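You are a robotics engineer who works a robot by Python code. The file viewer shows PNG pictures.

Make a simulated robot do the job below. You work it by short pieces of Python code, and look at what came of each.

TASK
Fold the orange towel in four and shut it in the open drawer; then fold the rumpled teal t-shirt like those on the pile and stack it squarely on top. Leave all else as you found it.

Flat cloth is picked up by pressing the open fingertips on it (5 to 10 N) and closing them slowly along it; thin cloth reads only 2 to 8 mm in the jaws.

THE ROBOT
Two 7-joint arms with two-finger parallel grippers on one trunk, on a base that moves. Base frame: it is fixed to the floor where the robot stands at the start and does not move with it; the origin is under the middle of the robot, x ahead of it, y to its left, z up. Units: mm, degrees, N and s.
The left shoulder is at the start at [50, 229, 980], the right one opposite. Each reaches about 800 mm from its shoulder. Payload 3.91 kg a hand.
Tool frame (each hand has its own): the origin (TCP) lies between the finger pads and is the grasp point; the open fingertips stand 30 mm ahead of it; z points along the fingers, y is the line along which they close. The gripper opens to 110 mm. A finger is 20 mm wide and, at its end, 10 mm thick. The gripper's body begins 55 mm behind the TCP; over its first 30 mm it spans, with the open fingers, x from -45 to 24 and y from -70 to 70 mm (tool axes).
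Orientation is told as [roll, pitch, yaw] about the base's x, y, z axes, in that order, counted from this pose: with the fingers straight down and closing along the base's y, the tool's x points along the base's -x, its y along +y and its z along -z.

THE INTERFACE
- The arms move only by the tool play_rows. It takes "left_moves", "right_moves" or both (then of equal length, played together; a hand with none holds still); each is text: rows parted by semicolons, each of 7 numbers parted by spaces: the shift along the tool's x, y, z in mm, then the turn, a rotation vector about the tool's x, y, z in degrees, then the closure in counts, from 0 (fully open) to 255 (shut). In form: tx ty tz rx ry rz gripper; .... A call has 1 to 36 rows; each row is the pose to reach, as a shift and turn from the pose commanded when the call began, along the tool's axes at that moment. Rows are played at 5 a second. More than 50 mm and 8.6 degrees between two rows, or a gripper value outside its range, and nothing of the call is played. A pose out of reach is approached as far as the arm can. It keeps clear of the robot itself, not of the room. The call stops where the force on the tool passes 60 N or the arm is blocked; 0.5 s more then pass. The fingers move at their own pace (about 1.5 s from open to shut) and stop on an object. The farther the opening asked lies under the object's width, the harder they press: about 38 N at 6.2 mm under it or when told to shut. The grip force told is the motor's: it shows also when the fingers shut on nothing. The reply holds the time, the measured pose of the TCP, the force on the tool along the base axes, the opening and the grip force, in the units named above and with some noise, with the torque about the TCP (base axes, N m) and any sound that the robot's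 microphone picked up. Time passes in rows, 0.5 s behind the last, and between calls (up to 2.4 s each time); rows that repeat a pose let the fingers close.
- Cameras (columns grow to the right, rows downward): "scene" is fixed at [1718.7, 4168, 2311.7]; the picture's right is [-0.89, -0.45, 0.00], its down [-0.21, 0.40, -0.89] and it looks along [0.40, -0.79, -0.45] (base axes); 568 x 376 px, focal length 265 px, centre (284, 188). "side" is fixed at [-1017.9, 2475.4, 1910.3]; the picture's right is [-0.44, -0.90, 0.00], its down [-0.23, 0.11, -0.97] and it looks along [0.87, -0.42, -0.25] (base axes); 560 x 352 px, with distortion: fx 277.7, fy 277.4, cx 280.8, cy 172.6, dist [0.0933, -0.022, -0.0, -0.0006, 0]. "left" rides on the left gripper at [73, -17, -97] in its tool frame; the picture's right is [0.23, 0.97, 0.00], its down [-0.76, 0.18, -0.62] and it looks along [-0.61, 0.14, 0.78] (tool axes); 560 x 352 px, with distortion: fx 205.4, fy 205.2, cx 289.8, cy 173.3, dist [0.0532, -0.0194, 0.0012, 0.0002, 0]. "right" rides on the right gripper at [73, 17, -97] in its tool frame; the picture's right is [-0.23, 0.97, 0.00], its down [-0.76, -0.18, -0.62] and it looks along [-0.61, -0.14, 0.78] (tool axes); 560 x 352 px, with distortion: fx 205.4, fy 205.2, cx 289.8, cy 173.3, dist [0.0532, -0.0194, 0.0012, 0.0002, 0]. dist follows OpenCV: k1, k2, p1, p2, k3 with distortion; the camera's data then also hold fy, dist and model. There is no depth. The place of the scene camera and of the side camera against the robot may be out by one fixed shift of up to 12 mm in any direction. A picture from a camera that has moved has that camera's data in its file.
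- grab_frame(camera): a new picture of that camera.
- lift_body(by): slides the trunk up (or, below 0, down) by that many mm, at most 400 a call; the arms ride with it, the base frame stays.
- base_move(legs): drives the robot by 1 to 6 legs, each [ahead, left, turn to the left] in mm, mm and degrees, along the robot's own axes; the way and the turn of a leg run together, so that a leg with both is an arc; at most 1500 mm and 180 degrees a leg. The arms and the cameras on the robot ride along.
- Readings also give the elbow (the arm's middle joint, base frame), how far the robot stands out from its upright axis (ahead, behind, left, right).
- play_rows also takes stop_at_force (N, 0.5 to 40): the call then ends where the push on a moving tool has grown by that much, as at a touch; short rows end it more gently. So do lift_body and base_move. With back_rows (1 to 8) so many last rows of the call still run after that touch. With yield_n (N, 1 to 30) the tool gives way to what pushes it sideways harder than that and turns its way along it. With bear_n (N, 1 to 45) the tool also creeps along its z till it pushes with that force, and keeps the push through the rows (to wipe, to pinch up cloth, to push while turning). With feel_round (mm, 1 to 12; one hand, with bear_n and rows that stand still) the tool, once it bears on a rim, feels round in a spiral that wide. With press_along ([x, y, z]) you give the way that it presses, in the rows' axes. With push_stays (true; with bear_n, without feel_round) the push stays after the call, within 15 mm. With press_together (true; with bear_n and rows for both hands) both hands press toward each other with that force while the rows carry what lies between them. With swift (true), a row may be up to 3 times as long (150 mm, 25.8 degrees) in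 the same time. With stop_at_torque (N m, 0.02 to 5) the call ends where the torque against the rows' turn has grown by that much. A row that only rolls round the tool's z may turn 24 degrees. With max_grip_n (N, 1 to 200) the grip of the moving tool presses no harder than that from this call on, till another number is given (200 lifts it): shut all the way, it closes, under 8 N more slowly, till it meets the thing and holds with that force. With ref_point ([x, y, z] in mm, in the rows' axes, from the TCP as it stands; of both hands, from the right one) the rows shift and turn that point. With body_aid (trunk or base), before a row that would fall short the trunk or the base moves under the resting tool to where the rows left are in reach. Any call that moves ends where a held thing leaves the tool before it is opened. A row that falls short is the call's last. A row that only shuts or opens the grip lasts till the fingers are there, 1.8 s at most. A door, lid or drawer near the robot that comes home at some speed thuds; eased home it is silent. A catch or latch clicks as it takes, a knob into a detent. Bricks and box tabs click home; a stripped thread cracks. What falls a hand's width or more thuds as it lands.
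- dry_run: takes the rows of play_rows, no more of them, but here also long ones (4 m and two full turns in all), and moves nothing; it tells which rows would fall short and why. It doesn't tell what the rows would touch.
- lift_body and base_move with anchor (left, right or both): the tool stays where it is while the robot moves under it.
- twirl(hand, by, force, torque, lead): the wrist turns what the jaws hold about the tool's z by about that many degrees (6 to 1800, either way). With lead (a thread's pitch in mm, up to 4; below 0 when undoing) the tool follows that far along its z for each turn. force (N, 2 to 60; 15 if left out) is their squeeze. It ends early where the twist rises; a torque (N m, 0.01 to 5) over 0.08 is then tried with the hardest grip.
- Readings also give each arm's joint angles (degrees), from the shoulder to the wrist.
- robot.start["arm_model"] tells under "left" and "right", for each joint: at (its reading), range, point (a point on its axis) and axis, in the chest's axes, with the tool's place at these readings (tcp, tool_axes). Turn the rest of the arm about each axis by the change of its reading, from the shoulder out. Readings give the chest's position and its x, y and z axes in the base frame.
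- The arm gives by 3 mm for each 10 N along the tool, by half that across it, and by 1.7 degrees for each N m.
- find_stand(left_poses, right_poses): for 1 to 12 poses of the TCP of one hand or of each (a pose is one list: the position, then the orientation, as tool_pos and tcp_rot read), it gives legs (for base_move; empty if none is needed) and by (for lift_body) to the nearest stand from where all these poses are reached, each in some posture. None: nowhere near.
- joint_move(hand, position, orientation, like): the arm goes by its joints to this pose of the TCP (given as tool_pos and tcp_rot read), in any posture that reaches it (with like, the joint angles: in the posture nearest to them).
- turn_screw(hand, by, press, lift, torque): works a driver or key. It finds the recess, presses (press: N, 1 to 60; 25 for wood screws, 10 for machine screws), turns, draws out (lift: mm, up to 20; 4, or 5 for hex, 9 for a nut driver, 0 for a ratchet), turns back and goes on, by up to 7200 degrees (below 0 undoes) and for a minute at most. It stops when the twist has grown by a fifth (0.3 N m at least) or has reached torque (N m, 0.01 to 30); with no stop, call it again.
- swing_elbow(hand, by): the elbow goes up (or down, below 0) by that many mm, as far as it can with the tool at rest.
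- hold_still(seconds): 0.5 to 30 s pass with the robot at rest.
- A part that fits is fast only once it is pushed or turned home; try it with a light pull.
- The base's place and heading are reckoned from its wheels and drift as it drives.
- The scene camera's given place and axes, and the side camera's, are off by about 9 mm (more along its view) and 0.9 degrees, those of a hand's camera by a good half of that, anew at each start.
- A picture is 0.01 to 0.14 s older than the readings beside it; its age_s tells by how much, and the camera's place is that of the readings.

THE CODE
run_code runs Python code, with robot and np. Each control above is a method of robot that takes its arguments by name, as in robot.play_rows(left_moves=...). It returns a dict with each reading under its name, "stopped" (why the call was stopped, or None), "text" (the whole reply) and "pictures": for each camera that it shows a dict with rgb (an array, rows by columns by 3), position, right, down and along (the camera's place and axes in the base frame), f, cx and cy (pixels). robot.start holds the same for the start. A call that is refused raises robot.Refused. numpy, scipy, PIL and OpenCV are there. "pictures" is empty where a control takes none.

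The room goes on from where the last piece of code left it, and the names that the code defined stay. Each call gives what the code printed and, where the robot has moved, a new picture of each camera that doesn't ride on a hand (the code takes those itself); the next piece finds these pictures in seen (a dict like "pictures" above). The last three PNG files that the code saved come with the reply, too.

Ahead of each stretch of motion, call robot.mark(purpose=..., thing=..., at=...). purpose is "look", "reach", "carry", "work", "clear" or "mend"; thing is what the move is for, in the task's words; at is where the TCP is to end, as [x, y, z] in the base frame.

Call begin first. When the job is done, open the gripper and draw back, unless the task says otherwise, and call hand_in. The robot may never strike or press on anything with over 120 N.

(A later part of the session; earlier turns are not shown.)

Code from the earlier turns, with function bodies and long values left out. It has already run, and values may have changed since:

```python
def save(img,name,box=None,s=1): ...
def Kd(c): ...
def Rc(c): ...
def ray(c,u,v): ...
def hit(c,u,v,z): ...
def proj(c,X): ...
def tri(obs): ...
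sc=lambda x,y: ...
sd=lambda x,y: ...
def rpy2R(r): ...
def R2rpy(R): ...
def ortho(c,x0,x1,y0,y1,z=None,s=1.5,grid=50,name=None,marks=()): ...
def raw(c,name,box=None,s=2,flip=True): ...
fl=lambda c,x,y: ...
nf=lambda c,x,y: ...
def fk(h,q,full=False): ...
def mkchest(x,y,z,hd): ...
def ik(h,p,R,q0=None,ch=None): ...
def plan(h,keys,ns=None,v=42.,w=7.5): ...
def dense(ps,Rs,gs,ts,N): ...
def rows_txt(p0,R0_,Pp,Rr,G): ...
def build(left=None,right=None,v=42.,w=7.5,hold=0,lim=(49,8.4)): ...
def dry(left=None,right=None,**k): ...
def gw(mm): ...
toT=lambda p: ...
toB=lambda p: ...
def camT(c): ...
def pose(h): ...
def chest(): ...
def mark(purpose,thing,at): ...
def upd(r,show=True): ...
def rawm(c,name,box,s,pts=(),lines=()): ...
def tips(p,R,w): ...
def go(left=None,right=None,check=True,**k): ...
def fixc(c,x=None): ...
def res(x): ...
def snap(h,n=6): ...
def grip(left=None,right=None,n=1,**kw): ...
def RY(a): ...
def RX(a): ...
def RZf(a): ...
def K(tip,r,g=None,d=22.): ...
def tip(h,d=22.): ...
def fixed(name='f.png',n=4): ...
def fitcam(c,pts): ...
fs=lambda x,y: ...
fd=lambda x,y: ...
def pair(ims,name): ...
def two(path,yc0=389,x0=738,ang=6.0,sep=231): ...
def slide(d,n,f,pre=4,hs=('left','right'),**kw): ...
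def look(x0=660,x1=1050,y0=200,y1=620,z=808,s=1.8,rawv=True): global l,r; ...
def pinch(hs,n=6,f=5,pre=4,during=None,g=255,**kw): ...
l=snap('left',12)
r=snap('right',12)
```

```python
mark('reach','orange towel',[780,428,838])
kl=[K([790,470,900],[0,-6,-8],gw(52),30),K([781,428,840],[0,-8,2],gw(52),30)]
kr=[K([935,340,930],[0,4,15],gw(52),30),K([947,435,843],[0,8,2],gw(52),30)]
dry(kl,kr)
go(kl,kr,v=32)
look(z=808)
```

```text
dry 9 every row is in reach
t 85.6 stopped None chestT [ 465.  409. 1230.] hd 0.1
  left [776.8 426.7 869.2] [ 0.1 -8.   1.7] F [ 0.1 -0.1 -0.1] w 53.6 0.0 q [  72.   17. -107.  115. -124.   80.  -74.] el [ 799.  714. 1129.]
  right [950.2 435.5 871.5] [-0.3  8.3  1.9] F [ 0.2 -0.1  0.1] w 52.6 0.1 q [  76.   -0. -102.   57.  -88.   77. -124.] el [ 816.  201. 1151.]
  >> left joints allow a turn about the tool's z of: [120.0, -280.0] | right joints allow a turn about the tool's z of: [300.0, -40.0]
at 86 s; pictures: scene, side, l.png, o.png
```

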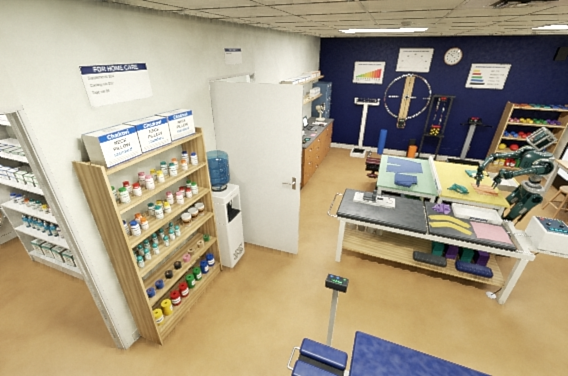

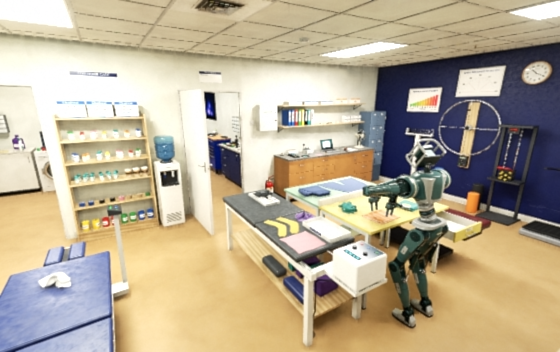

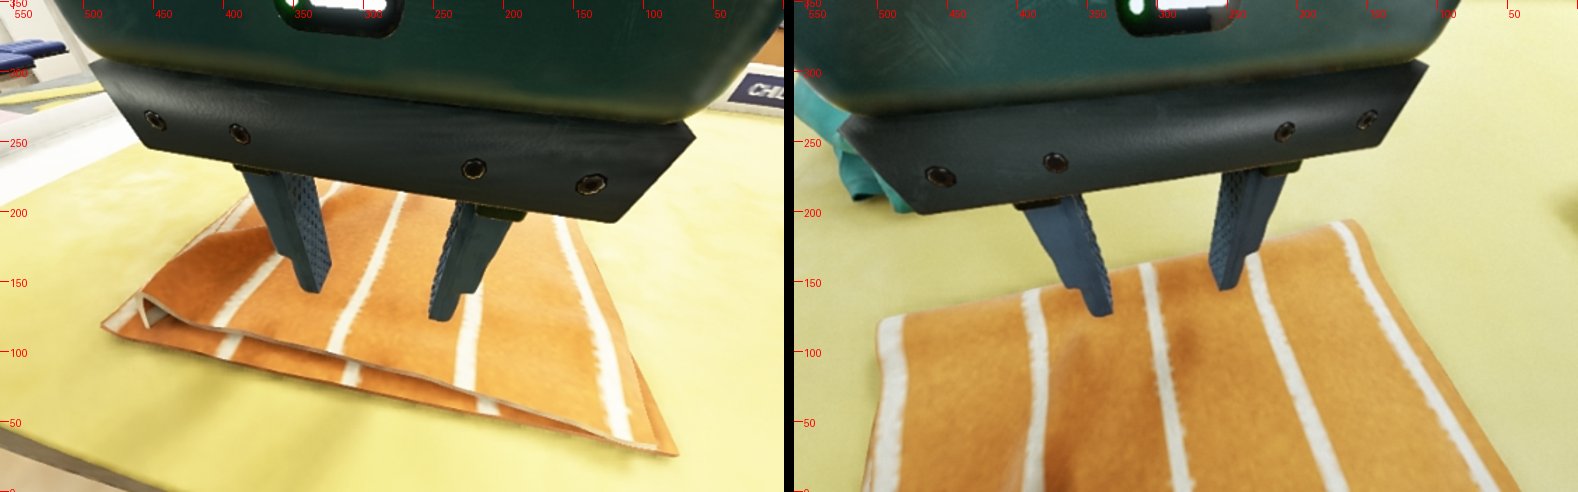

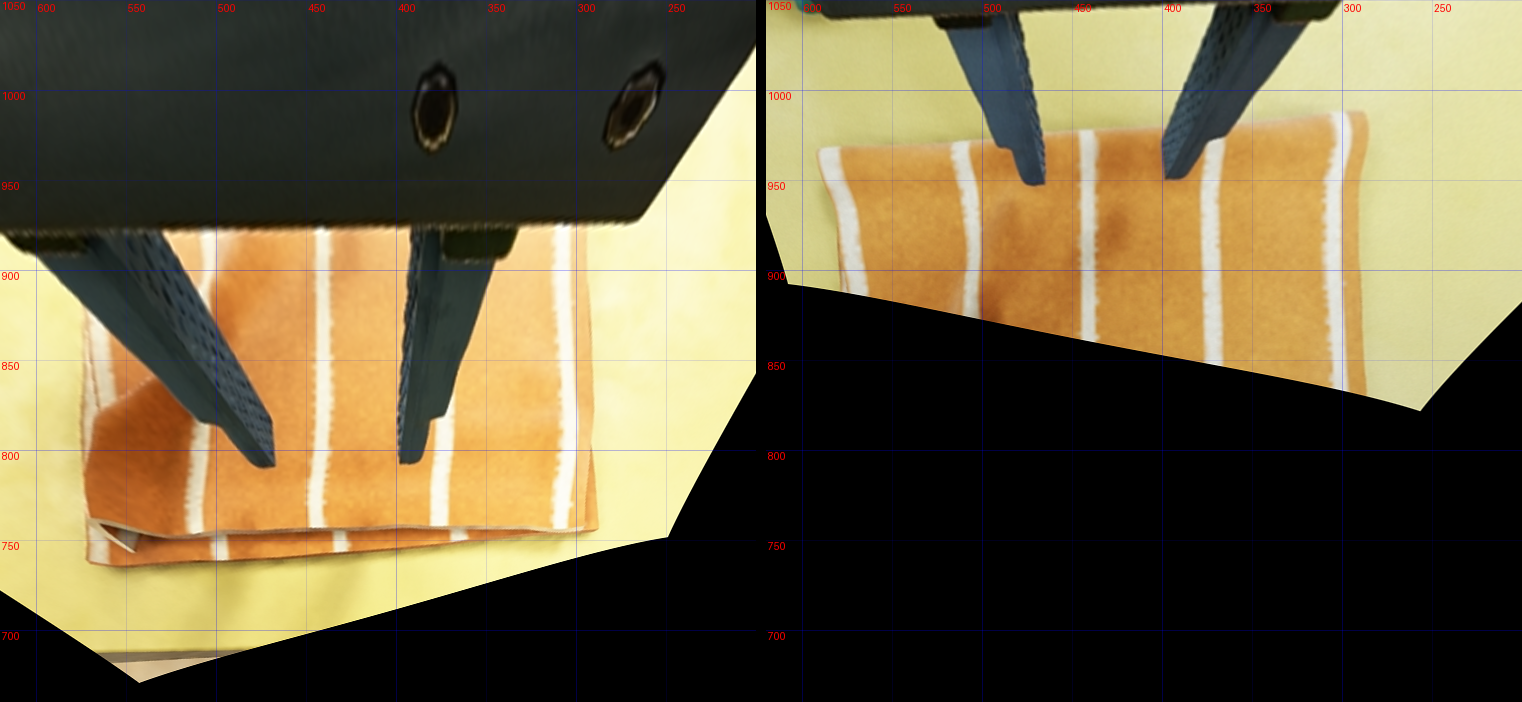

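```python
go([K([778,432,808],[0,-8,1],gw(52),30)],[K([950,436,811],[0,8,1],gw(52),30)],v=14)
pinch(['left','right'],f=7,pre=4,n=7)
look(z=808)
```

```text
t 86.8 stopped None chestT [ 465.  410. 1230.] hd 0.1
  left [773.8 432.2 838.3] [ 0.  -8.   1.3] F [ 0.2 -0.2  0.6] w 50.8 0.2 q [  69.   18. -110.  112. -128.   77.  -74.] el [ 793.  716. 1114.]
  right [954.2 436.4 841.1] [0.4 8.  1.5] F [-0.1 -0.3  1.2] w 52.6 0.1 q [  73.   -2. -103.   51.  -90.   74. -127.] el [ 810.  212. 1134.]
  >> left joints allow a turn about the tool's z of: [120.0, -280.0] | right joints allow a turn about the tool's z of: [300.0, -40.0]
t 90.9 stopped None chestT [ 465.  410. 1230.] hd 0.1
  left [774.2 431.6 835. ] [-0.1 -8.4  1.1] F [ 0.7 -1.4  6.7] w 10.4 36.0 q [  68.   18. -111.  112. -129.   76.  -74.] el [ 792.  715. 1113.]
  right [953.3 436.6 839.3] [0.4 7.9 1.3] F [-0.6 -0.4  6.5] w 8.6 21.2 q [  72.   -2. -103.   51.  -90.   74. -127.] el [ 809.  212. 1133.]
  >> left joints allow a turn about the tool's z of: [120.0, -280.0] | right joints allow a turn about the tool's z of: [300.0, -40.0]
at 91 s; pictures: scene, side, l.png, o.png
```

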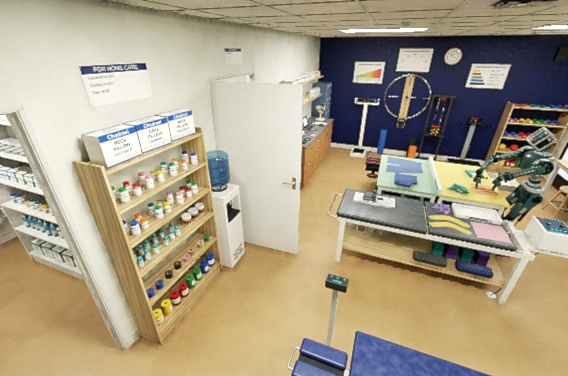

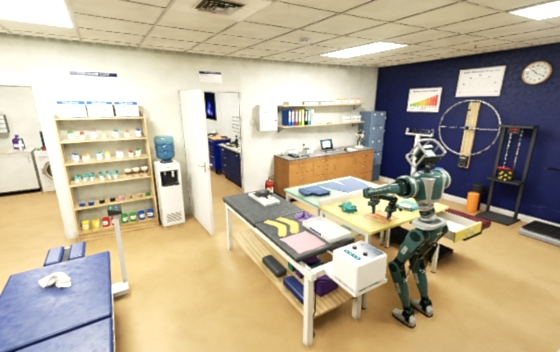

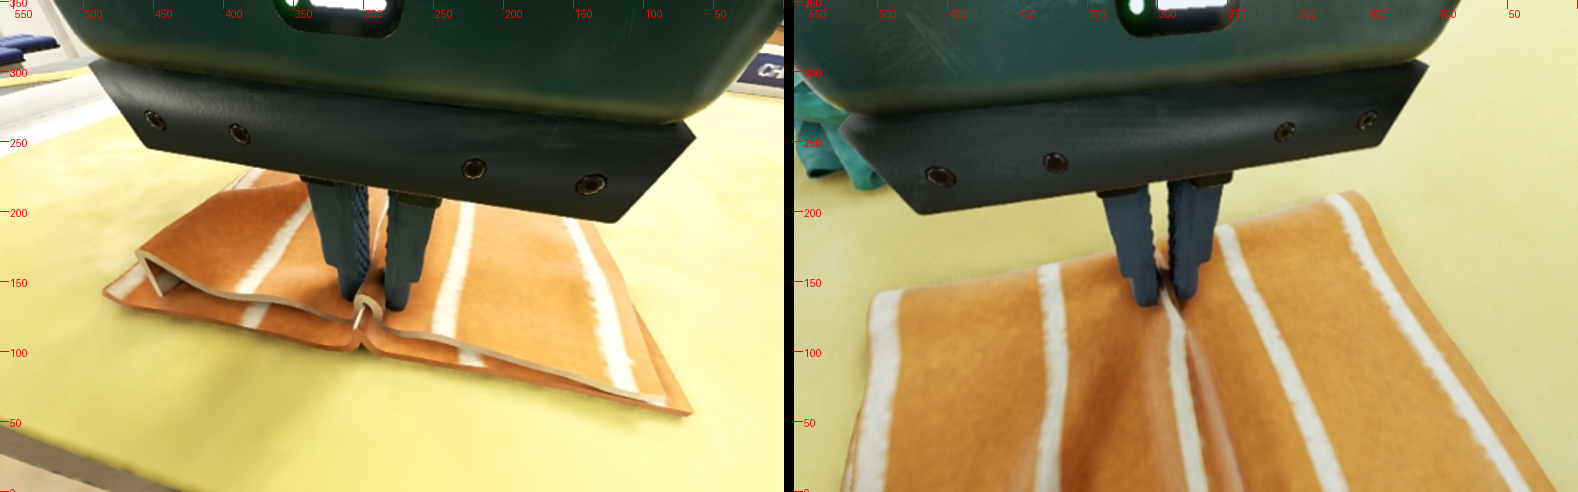

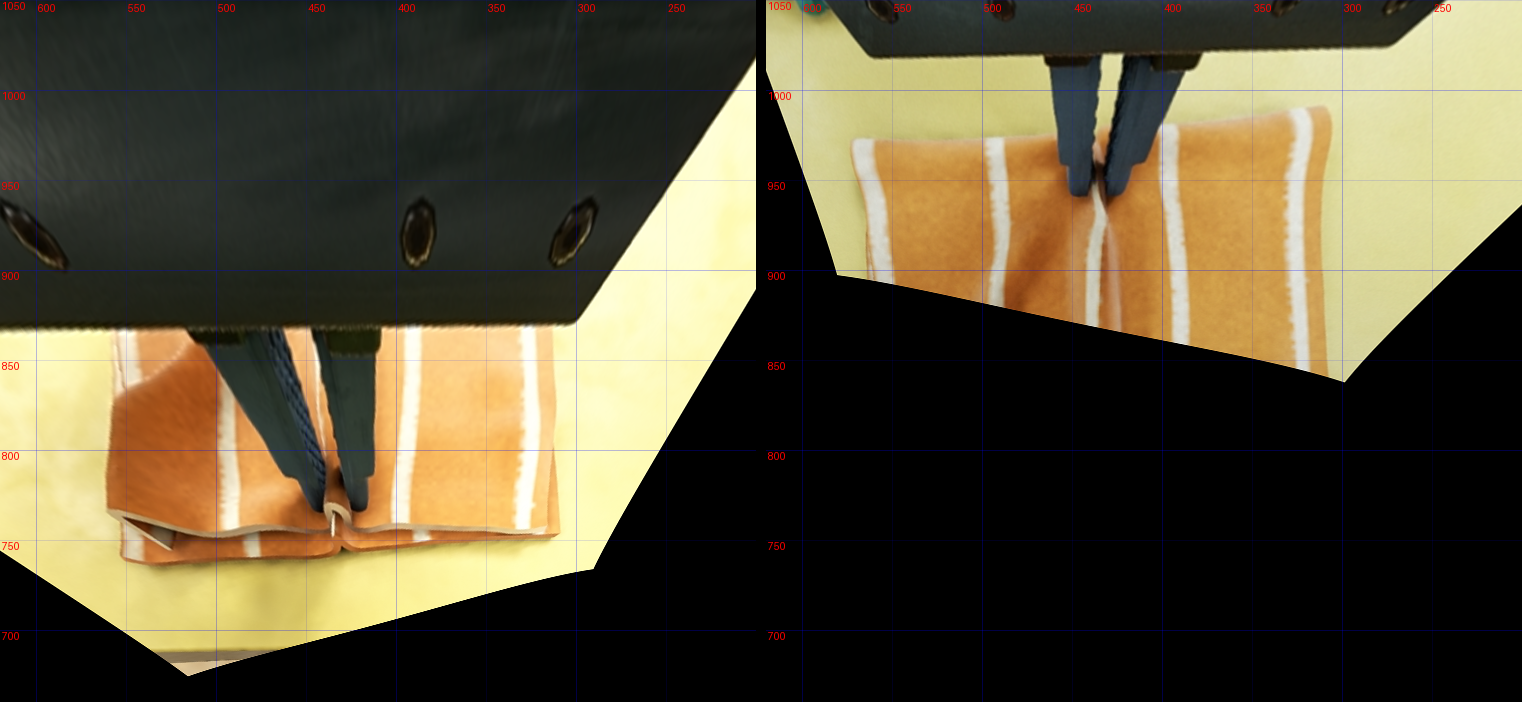

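```python
mark('work','orange towel',[770,425,1010])
go([K([775,428,980],[0,-8,0],None,30)],[K([947,428,983],[0,8,0],None,30)],v=28)
look(z=808);fixed()
```

```text
t 93.0 stopped None chestT [ 465.  410. 1230.] hd 0.1
  left [ 771.9  429.8 1007.1] [-0.2 -7.9  0.2] F [ 0.8 -0.3 -0.3] w 10.1 35.6 q [  85.   19.  -93.  126. -104.   91.  -73.] el [ 812.  724. 1204.]
  right [ 951.   428.2 1009.5] [-0.2  8.2  0.2] F [-0.3  0.  -0.4] w 8.3 19.3 q [  89.    6.  -95.   69.  -82.   89. -117.] el [ 826.  171. 1223.]
  >> left joints allow a turn about the tool's z of: [100.0, -250.0] | right joints allow a turn about the tool's z of: [290.0, -50.0]
at 95 s; pictures: scene, side, l.png, o.png, f.png
```

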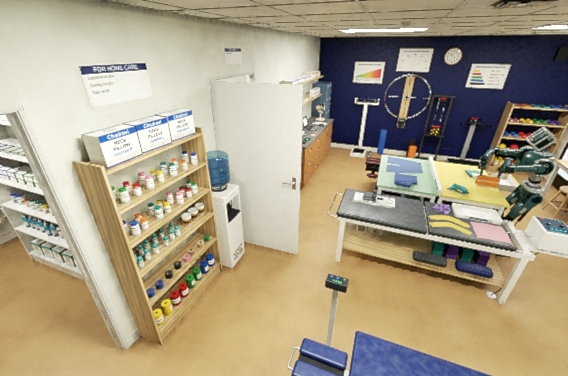

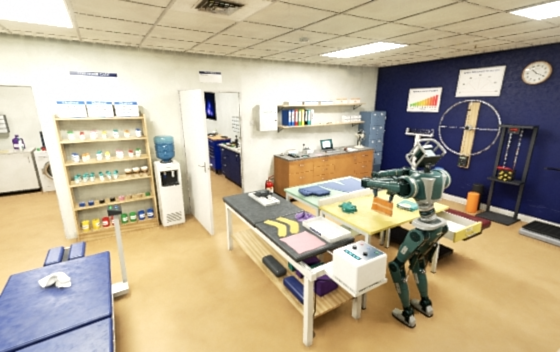

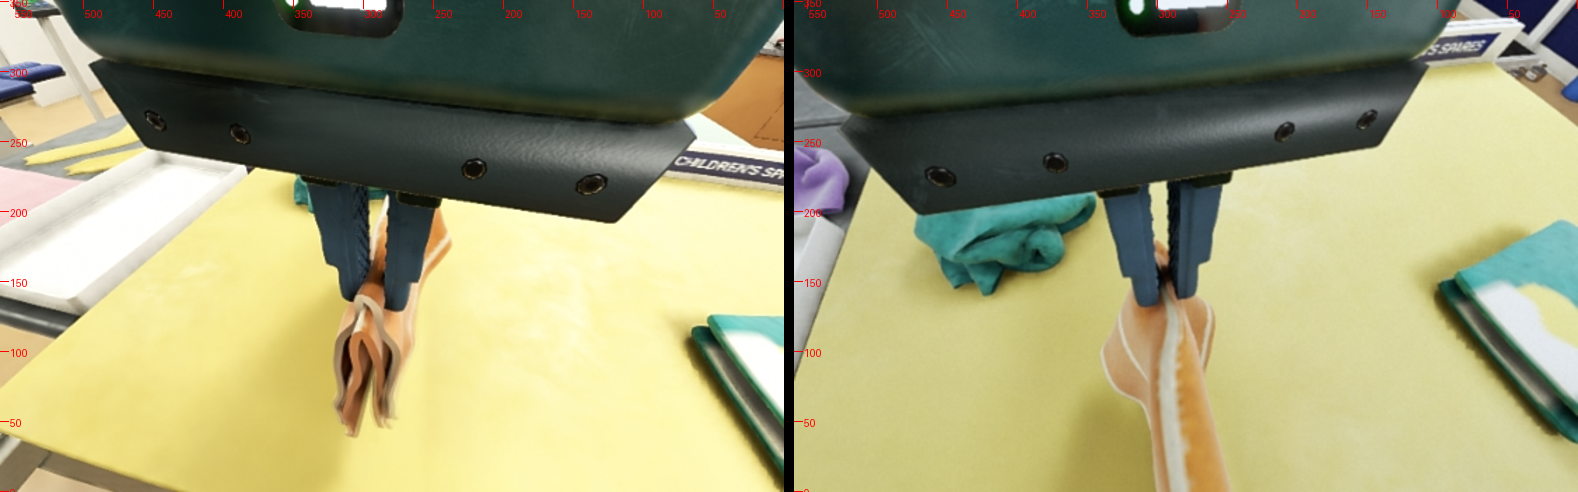

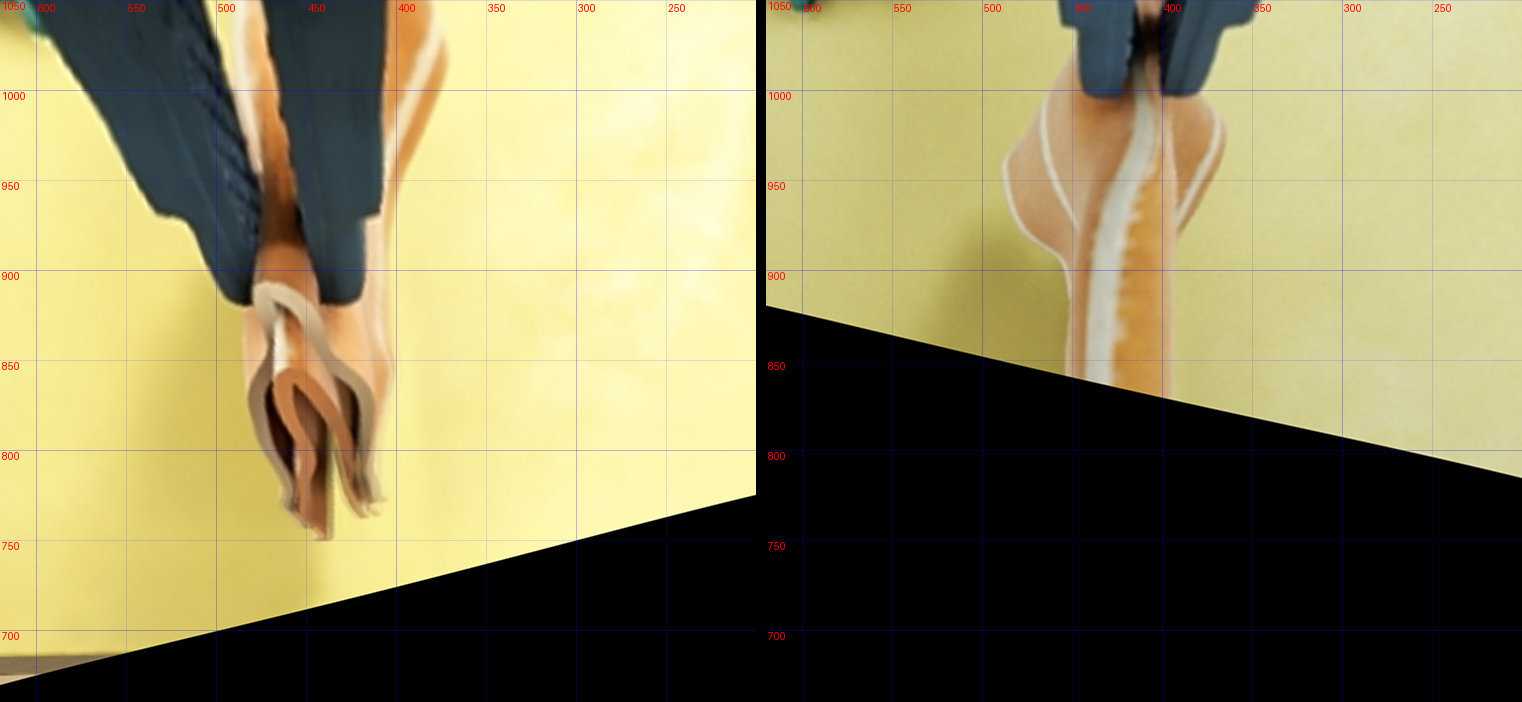

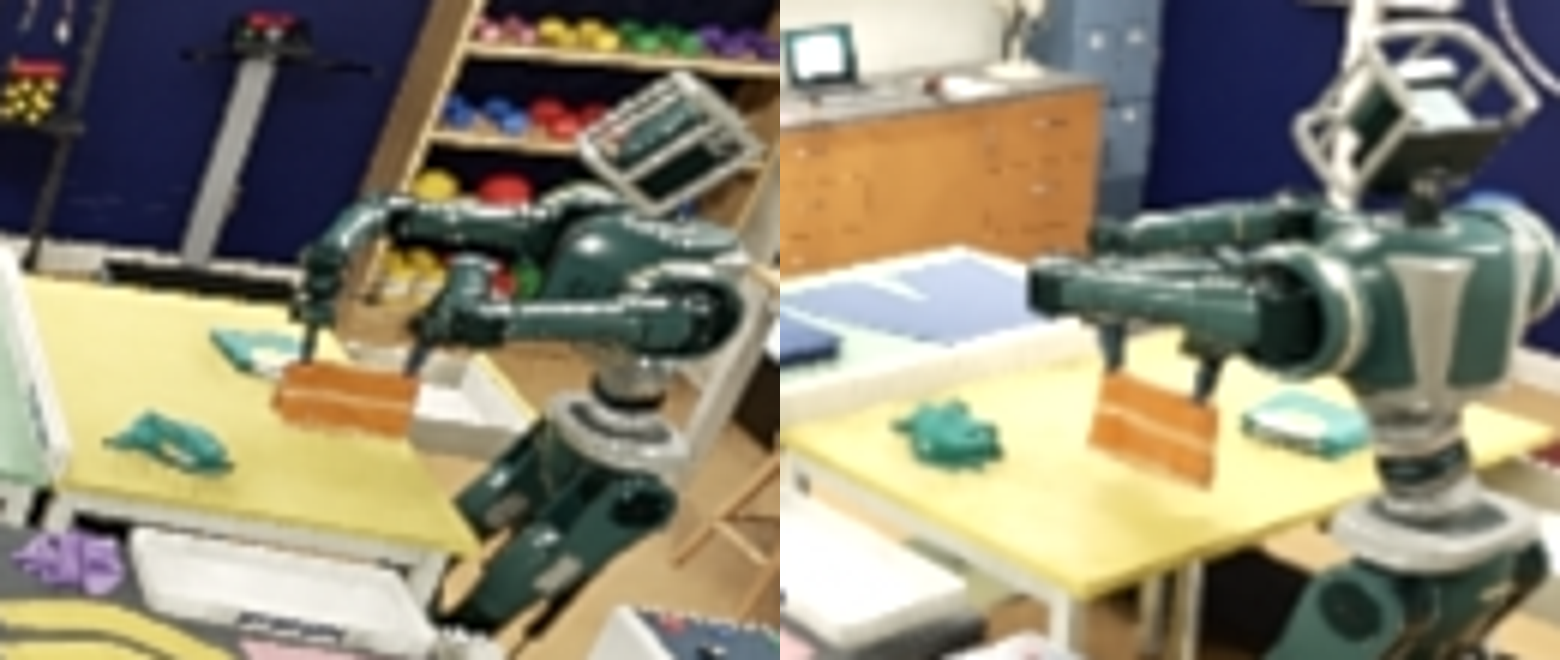

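```python
mark('carry','orange towel',[432,10,1007])
upd(robot.base_move(legs=[[-335,-130,0],[-5,-290,0]]))
look(x0=330,x1=760,y0=-380,y1=140,z=770,s=1.5);fixed()
```

```text
t 100.4 stopped None chestT [ 137.   -9. 1230.] hd 0.8
  left [ 443.4   14.6 1007. ] [-0.3 -7.9  0.8] F [ 0.7  0.1 -0.3] w 10.1 35.7 q [  85.   19.  -93.  126. -104.   91.  -73.] el [ 481.  308. 1204.]
  right [ 623.    14.9 1008.8] [-0.2  8.2  0.8] F [-0.4  0.  -0.2] w 8.3 19.9 q [  89.    6.  -95.   69.  -82.   89. -117.] el [ 501. -244. 1223.]
at 102 s; pictures: scene, side, l.png, o.png, f.png
```

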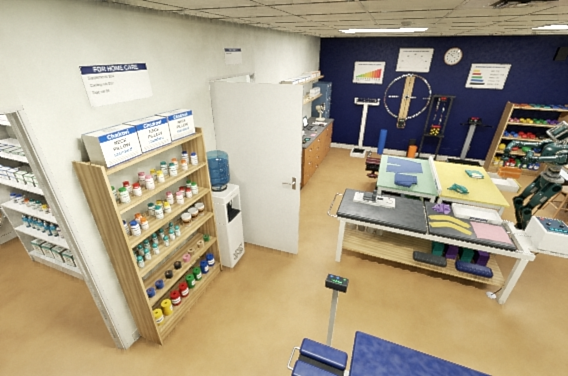

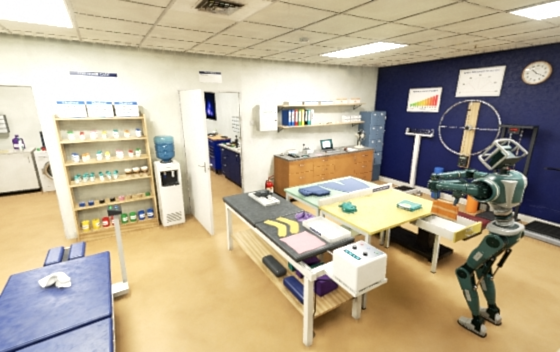

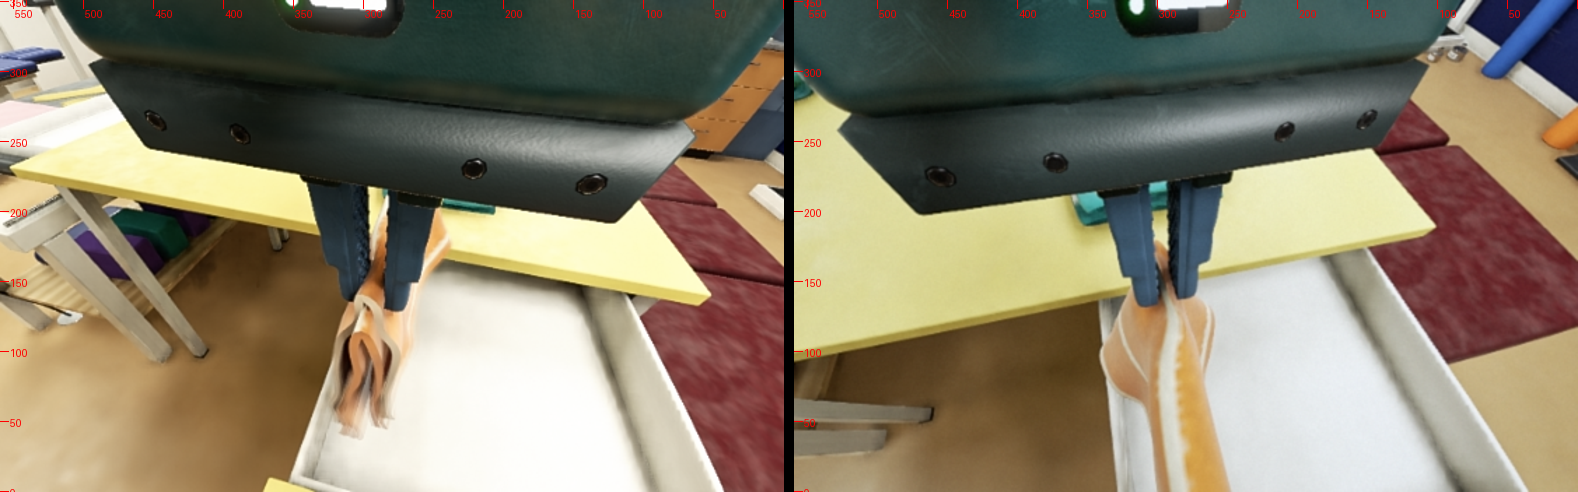

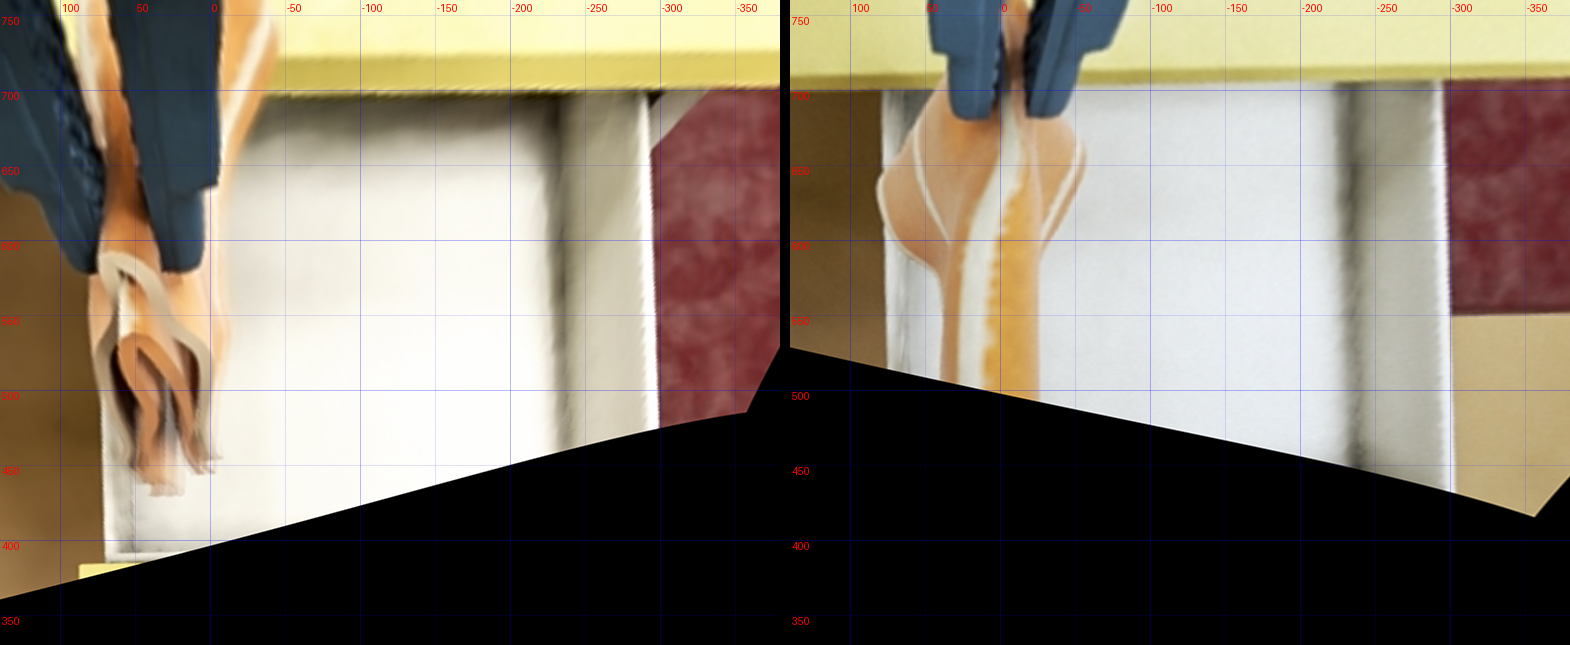

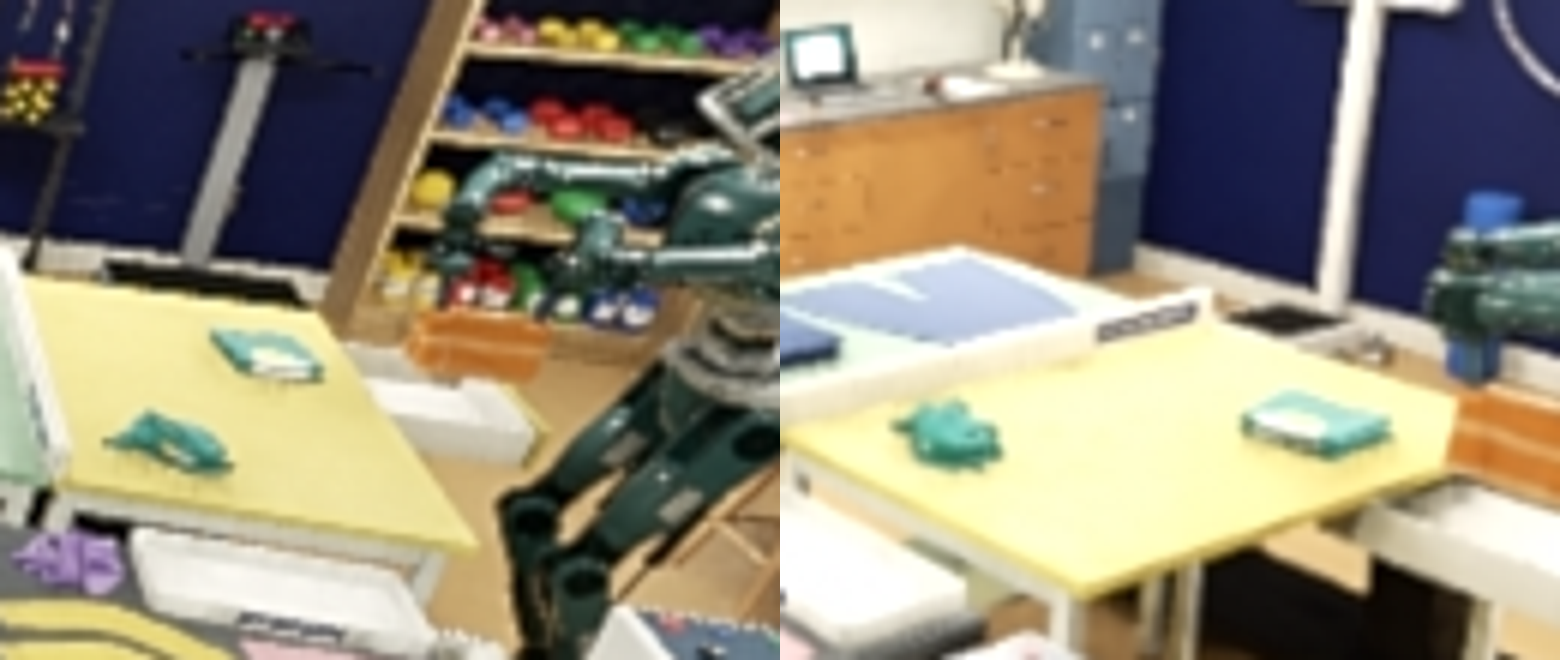

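```python
mark('carry','orange towel',[438,-222,880])
go([K([438,-222,955],[-5,-1,0],None,30)],[K([610,-222,958],[-5,5,0],None,30)],v=32)
upd(robot.lift_body(by=-100))
look(x0=330,x1=760,y0=-380,y1=140,z=692,s=1.5)
```

```text
t 104.5 stopped None chestT [ 137.   -9. 1230.] hd 0.8
  left [ 437.  -220.4  985.1] [-5.  -1.2  0.1] F [ 0.8 -0.1 -0.1] w 10.1 35.2 q [  80.  -21.  -92.   79. -102.   85.  -80.] el [ 464.   95. 1180.]
  right [ 612.2 -220.4  988.2] [-4.8  5.1  0. ] F [-0.5  0.  -0.5] w 7.9 18.8 q [  89.   42.  -99.   95.  -90.   88. -127.] el [ 434. -429. 1225.]
  >> left joints allow a turn about the tool's z of: [90.0, -210.0] | right joints allow a turn about the tool's z of: [300.0, -40.0]
t 106.5 stopped None chestT [ 137.   -9. 1130.] hd 0.8
  left [ 437.8 -220.1  885.7] [-5.  -1.3  0.1] F [ 0.8 -0.5 -0.1] w 10.1 35.1 q [  80.  -21.  -92.   79. -102.   85.  -80.] el [ 464.   96. 1078.]
  right [ 612.1 -220.   888.2] [-4.9  5.1  0. ] F [-0.2 -0.2 -0.5] w 7.9 18.4 q [  90.   42. -100.   95.  -89.   87. -127.] el [ 436. -428. 1129.]
at 108 s; pictures: scene, side, l.png, o.png
```

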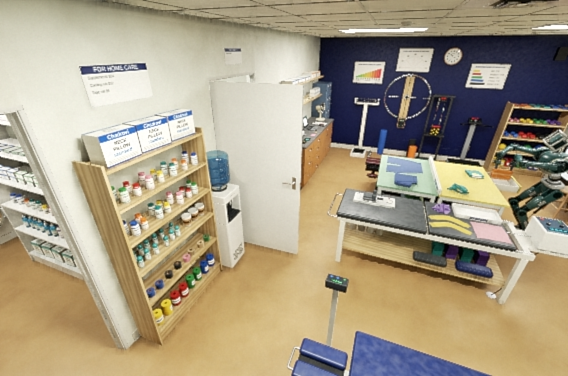

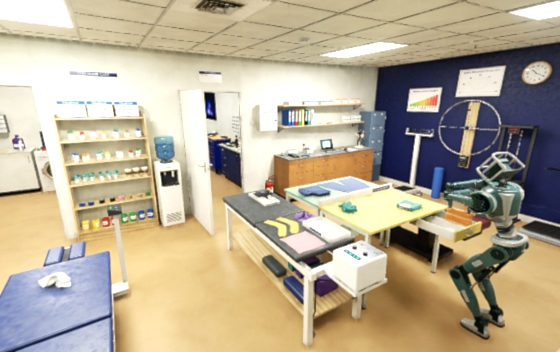

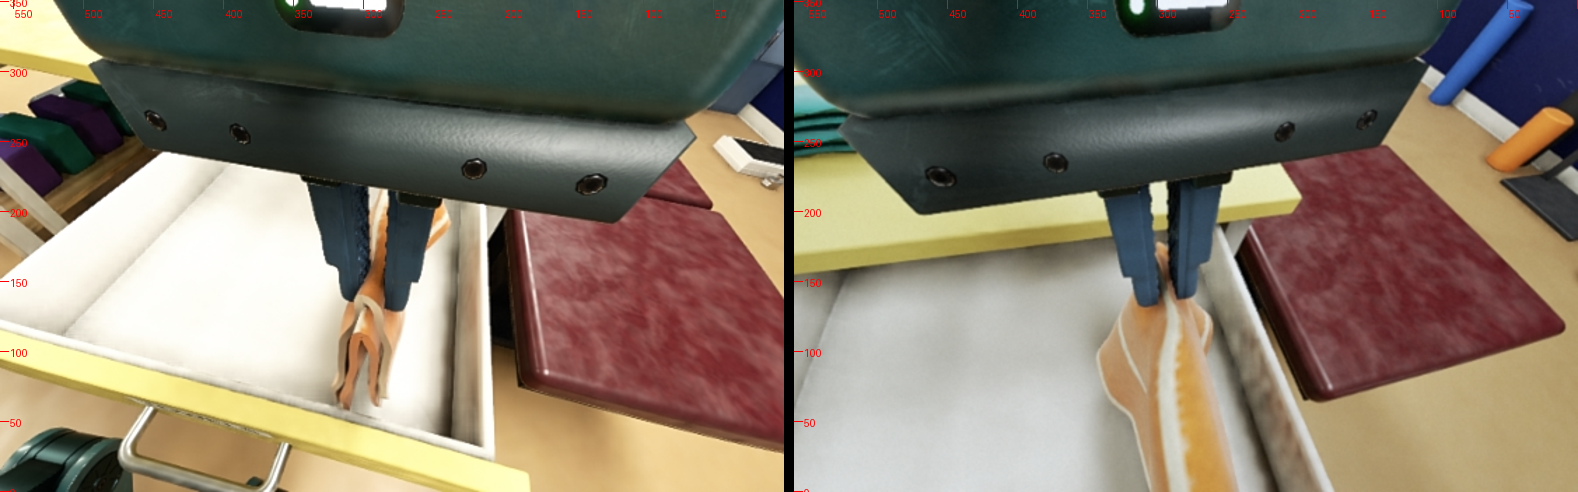

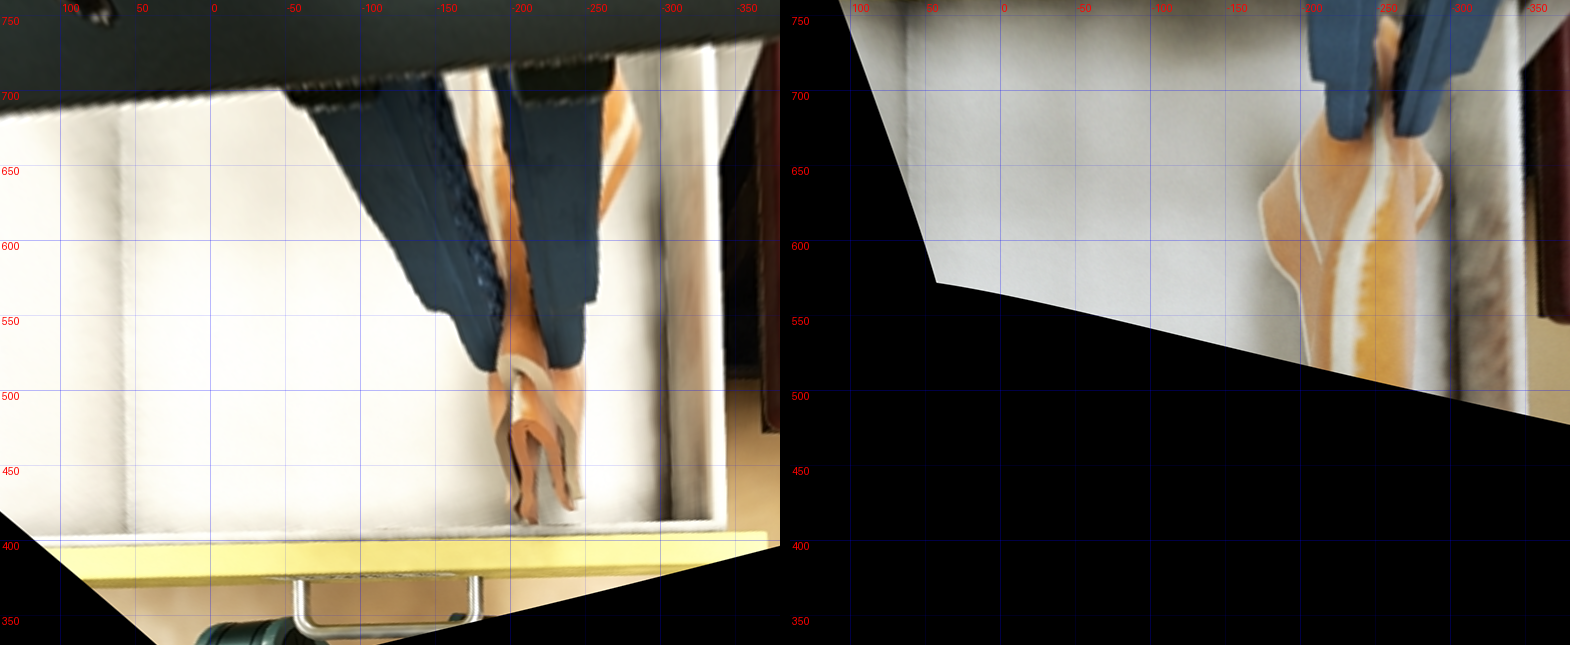

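```python
mark('carry','orange towel',[445,-68,728])
pt=[(-218,815,-14),(-195,785,-22),(-150,750,-30),(-115,728,-34)]
go([K([445,y,z],[ro,-1,0],None,30) for y,z,ro in pt],[K([616,y,z+3],[ro,5,0],None,30) for y,z,ro in pt],v=20)
go([K([445,-84,703],[-35,-1,0],None,30)],[K([616,-84,706],[-35,5,0],None,30)],v=10,stop_at_force=6)
look(x0=330,x1=760,y0=-380,y1=140,z=692,s=1.5)
```

```text
t 111.0 stopped None chestT [ 137.  -10. 1130.] hd 0.8
  left [443.  -97.9 752. ] [-34.1  -0.7   0.1] F [ 0.4 -0.3 -0.3] w 8.3 28.7 q [  61.   18. -103.  106. -127.   45.  -84.] el [443. 302. 979.]
  right [618.7 -98.5 755.7] [-33.9   5.    0.1] F [ 0.2 -0.4 -0.6] w 7.2 14.8 q [  76.    1. -113.   59. -102.   96. -117.] el [ 489. -219. 1048.]
  >> left joints allow a turn about the tool's z of: [160.0, -230.0] | right joints allow a turn about the tool's z of: [300.0, -50.0]
t 113.2 stopped None chestT [ 137.  -10. 1130.] hd 0.8
  left [445.2 -66.5 727.4] [-35.   -1.2  -0.3] F [ 0.  -0.6  0.2] w 8.3 27.8 q [  59.   23. -105.  106. -128.   39.  -89.] el [431. 329. 975.]
  right [617.7 -66.7 729.9] [-35.4   4.9  -0.1] F [ 0.1 -0.6 -0.3] w 7.2 15.3 q [  71.   -8. -114.   46. -103.   95. -120.] el [ 475. -171. 1025.]
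  >> left joints allow a turn about the tool's z of: [150.0, -260.0] | right joints allow a turn about the tool's z of: [300.0, -50.0]
at 113 s; pictures: scene, side, l.png, o.png
```

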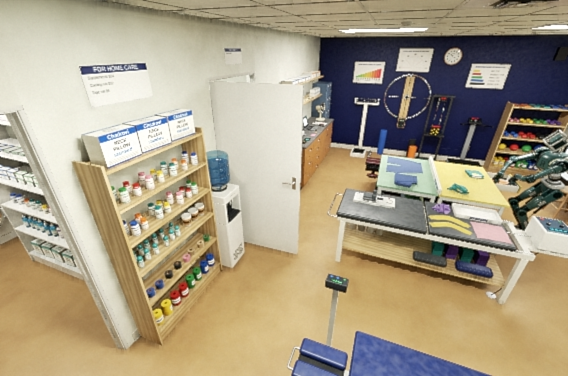

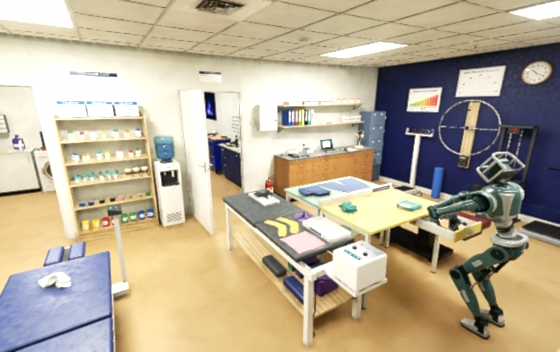

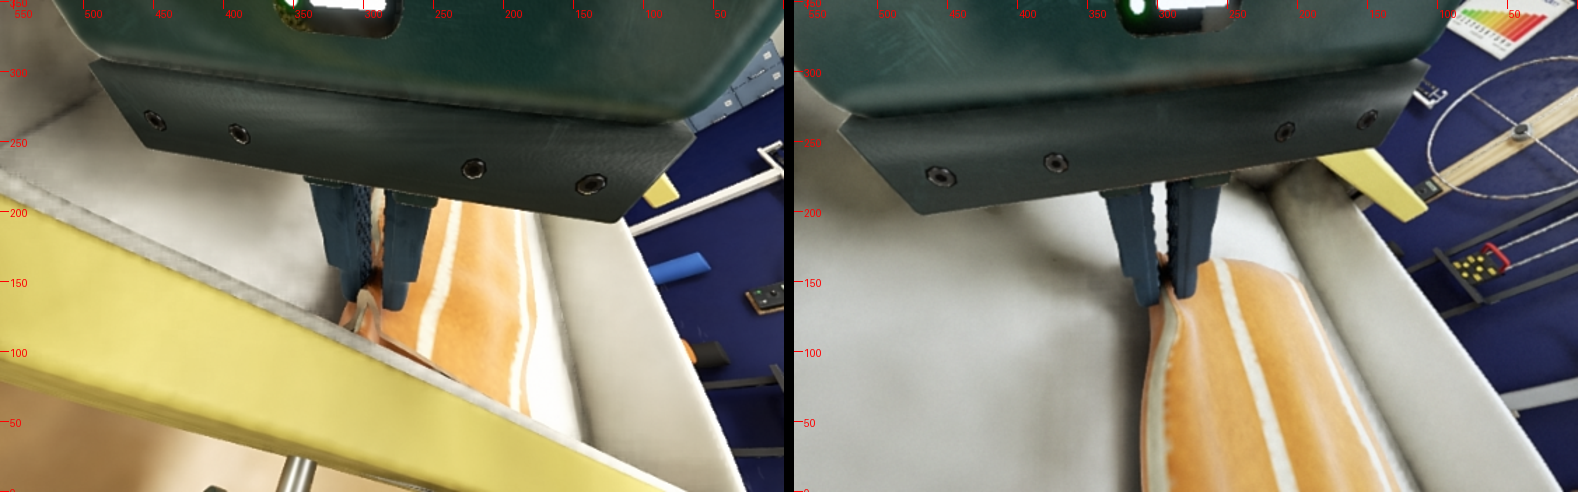

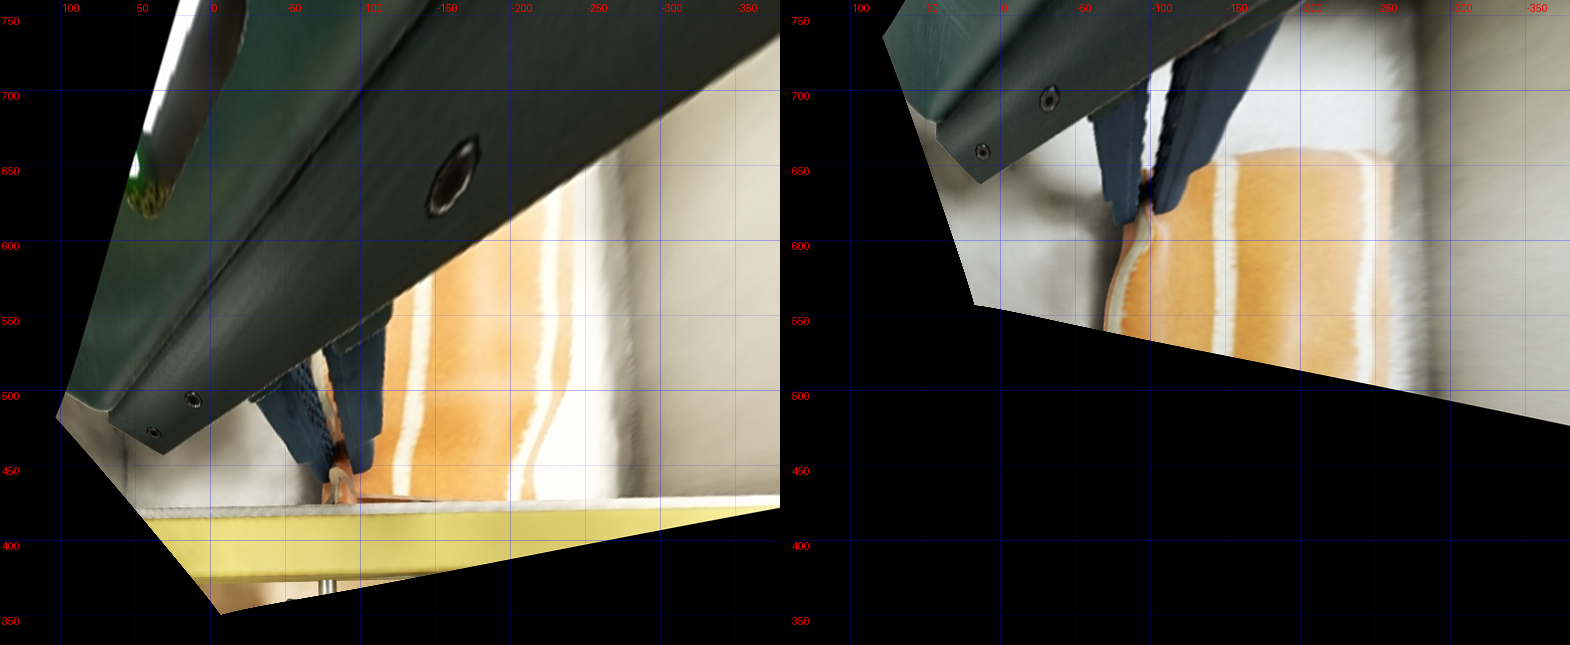

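```python
mark('clear','orange towel',[470,-120,930])
go([K([445,-82,704],[-35,-1,0],255,30),K([445,-78,706],[-35,-1,0],gw(32),30),K([445,-62,735],[-32,-1,0],gw(36),30),K([445,-60,800],[-15,0,0],gw(50),30),K([440,-60,880],[0,0,0],gw(60),30)],
   [K([616,-82,707],[-35,5,0],255,30),K([616,-78,709],[-35,5,0],gw(32),30),K([616,-62,738],[-32,5,0],gw(36),30),K([614,-90,810],[-15,3,0],gw(50),30),K([600,-250,920],[0,0,40],gw(60),30)],v=20)
look(x0=330,x1=760,y0=-380,y1=140,z=697,s=1.5)
```

```text
t 117.3 stopped None chestT [ 137.  -10. 1130.] hd 0.8
  left [441.  -60.4 909.9] [0. 0. 0.] F [ 0.5 -0.   0.4] w 60.5 0.1 q [ 88.   6. -94. 110. -94.  87. -76.] el [ 494.  235. 1116.]
  right [ 600.4 -250.7  949.9] [ 0.3 -0.3 40.1] F [-0.1  0.1  0.1] w 58.3 0.1 q [  94.   53.  -93.  103.  -88.   89. -169.] el [ 394. -471. 1141.]
  >> left joints allow a turn about the tool's z of: [90.0, -250.0] | right joints allow a turn about the tool's z of: [340.0, 0.0]
at 117 s; pictures: scene, side, l.png, o.png
```

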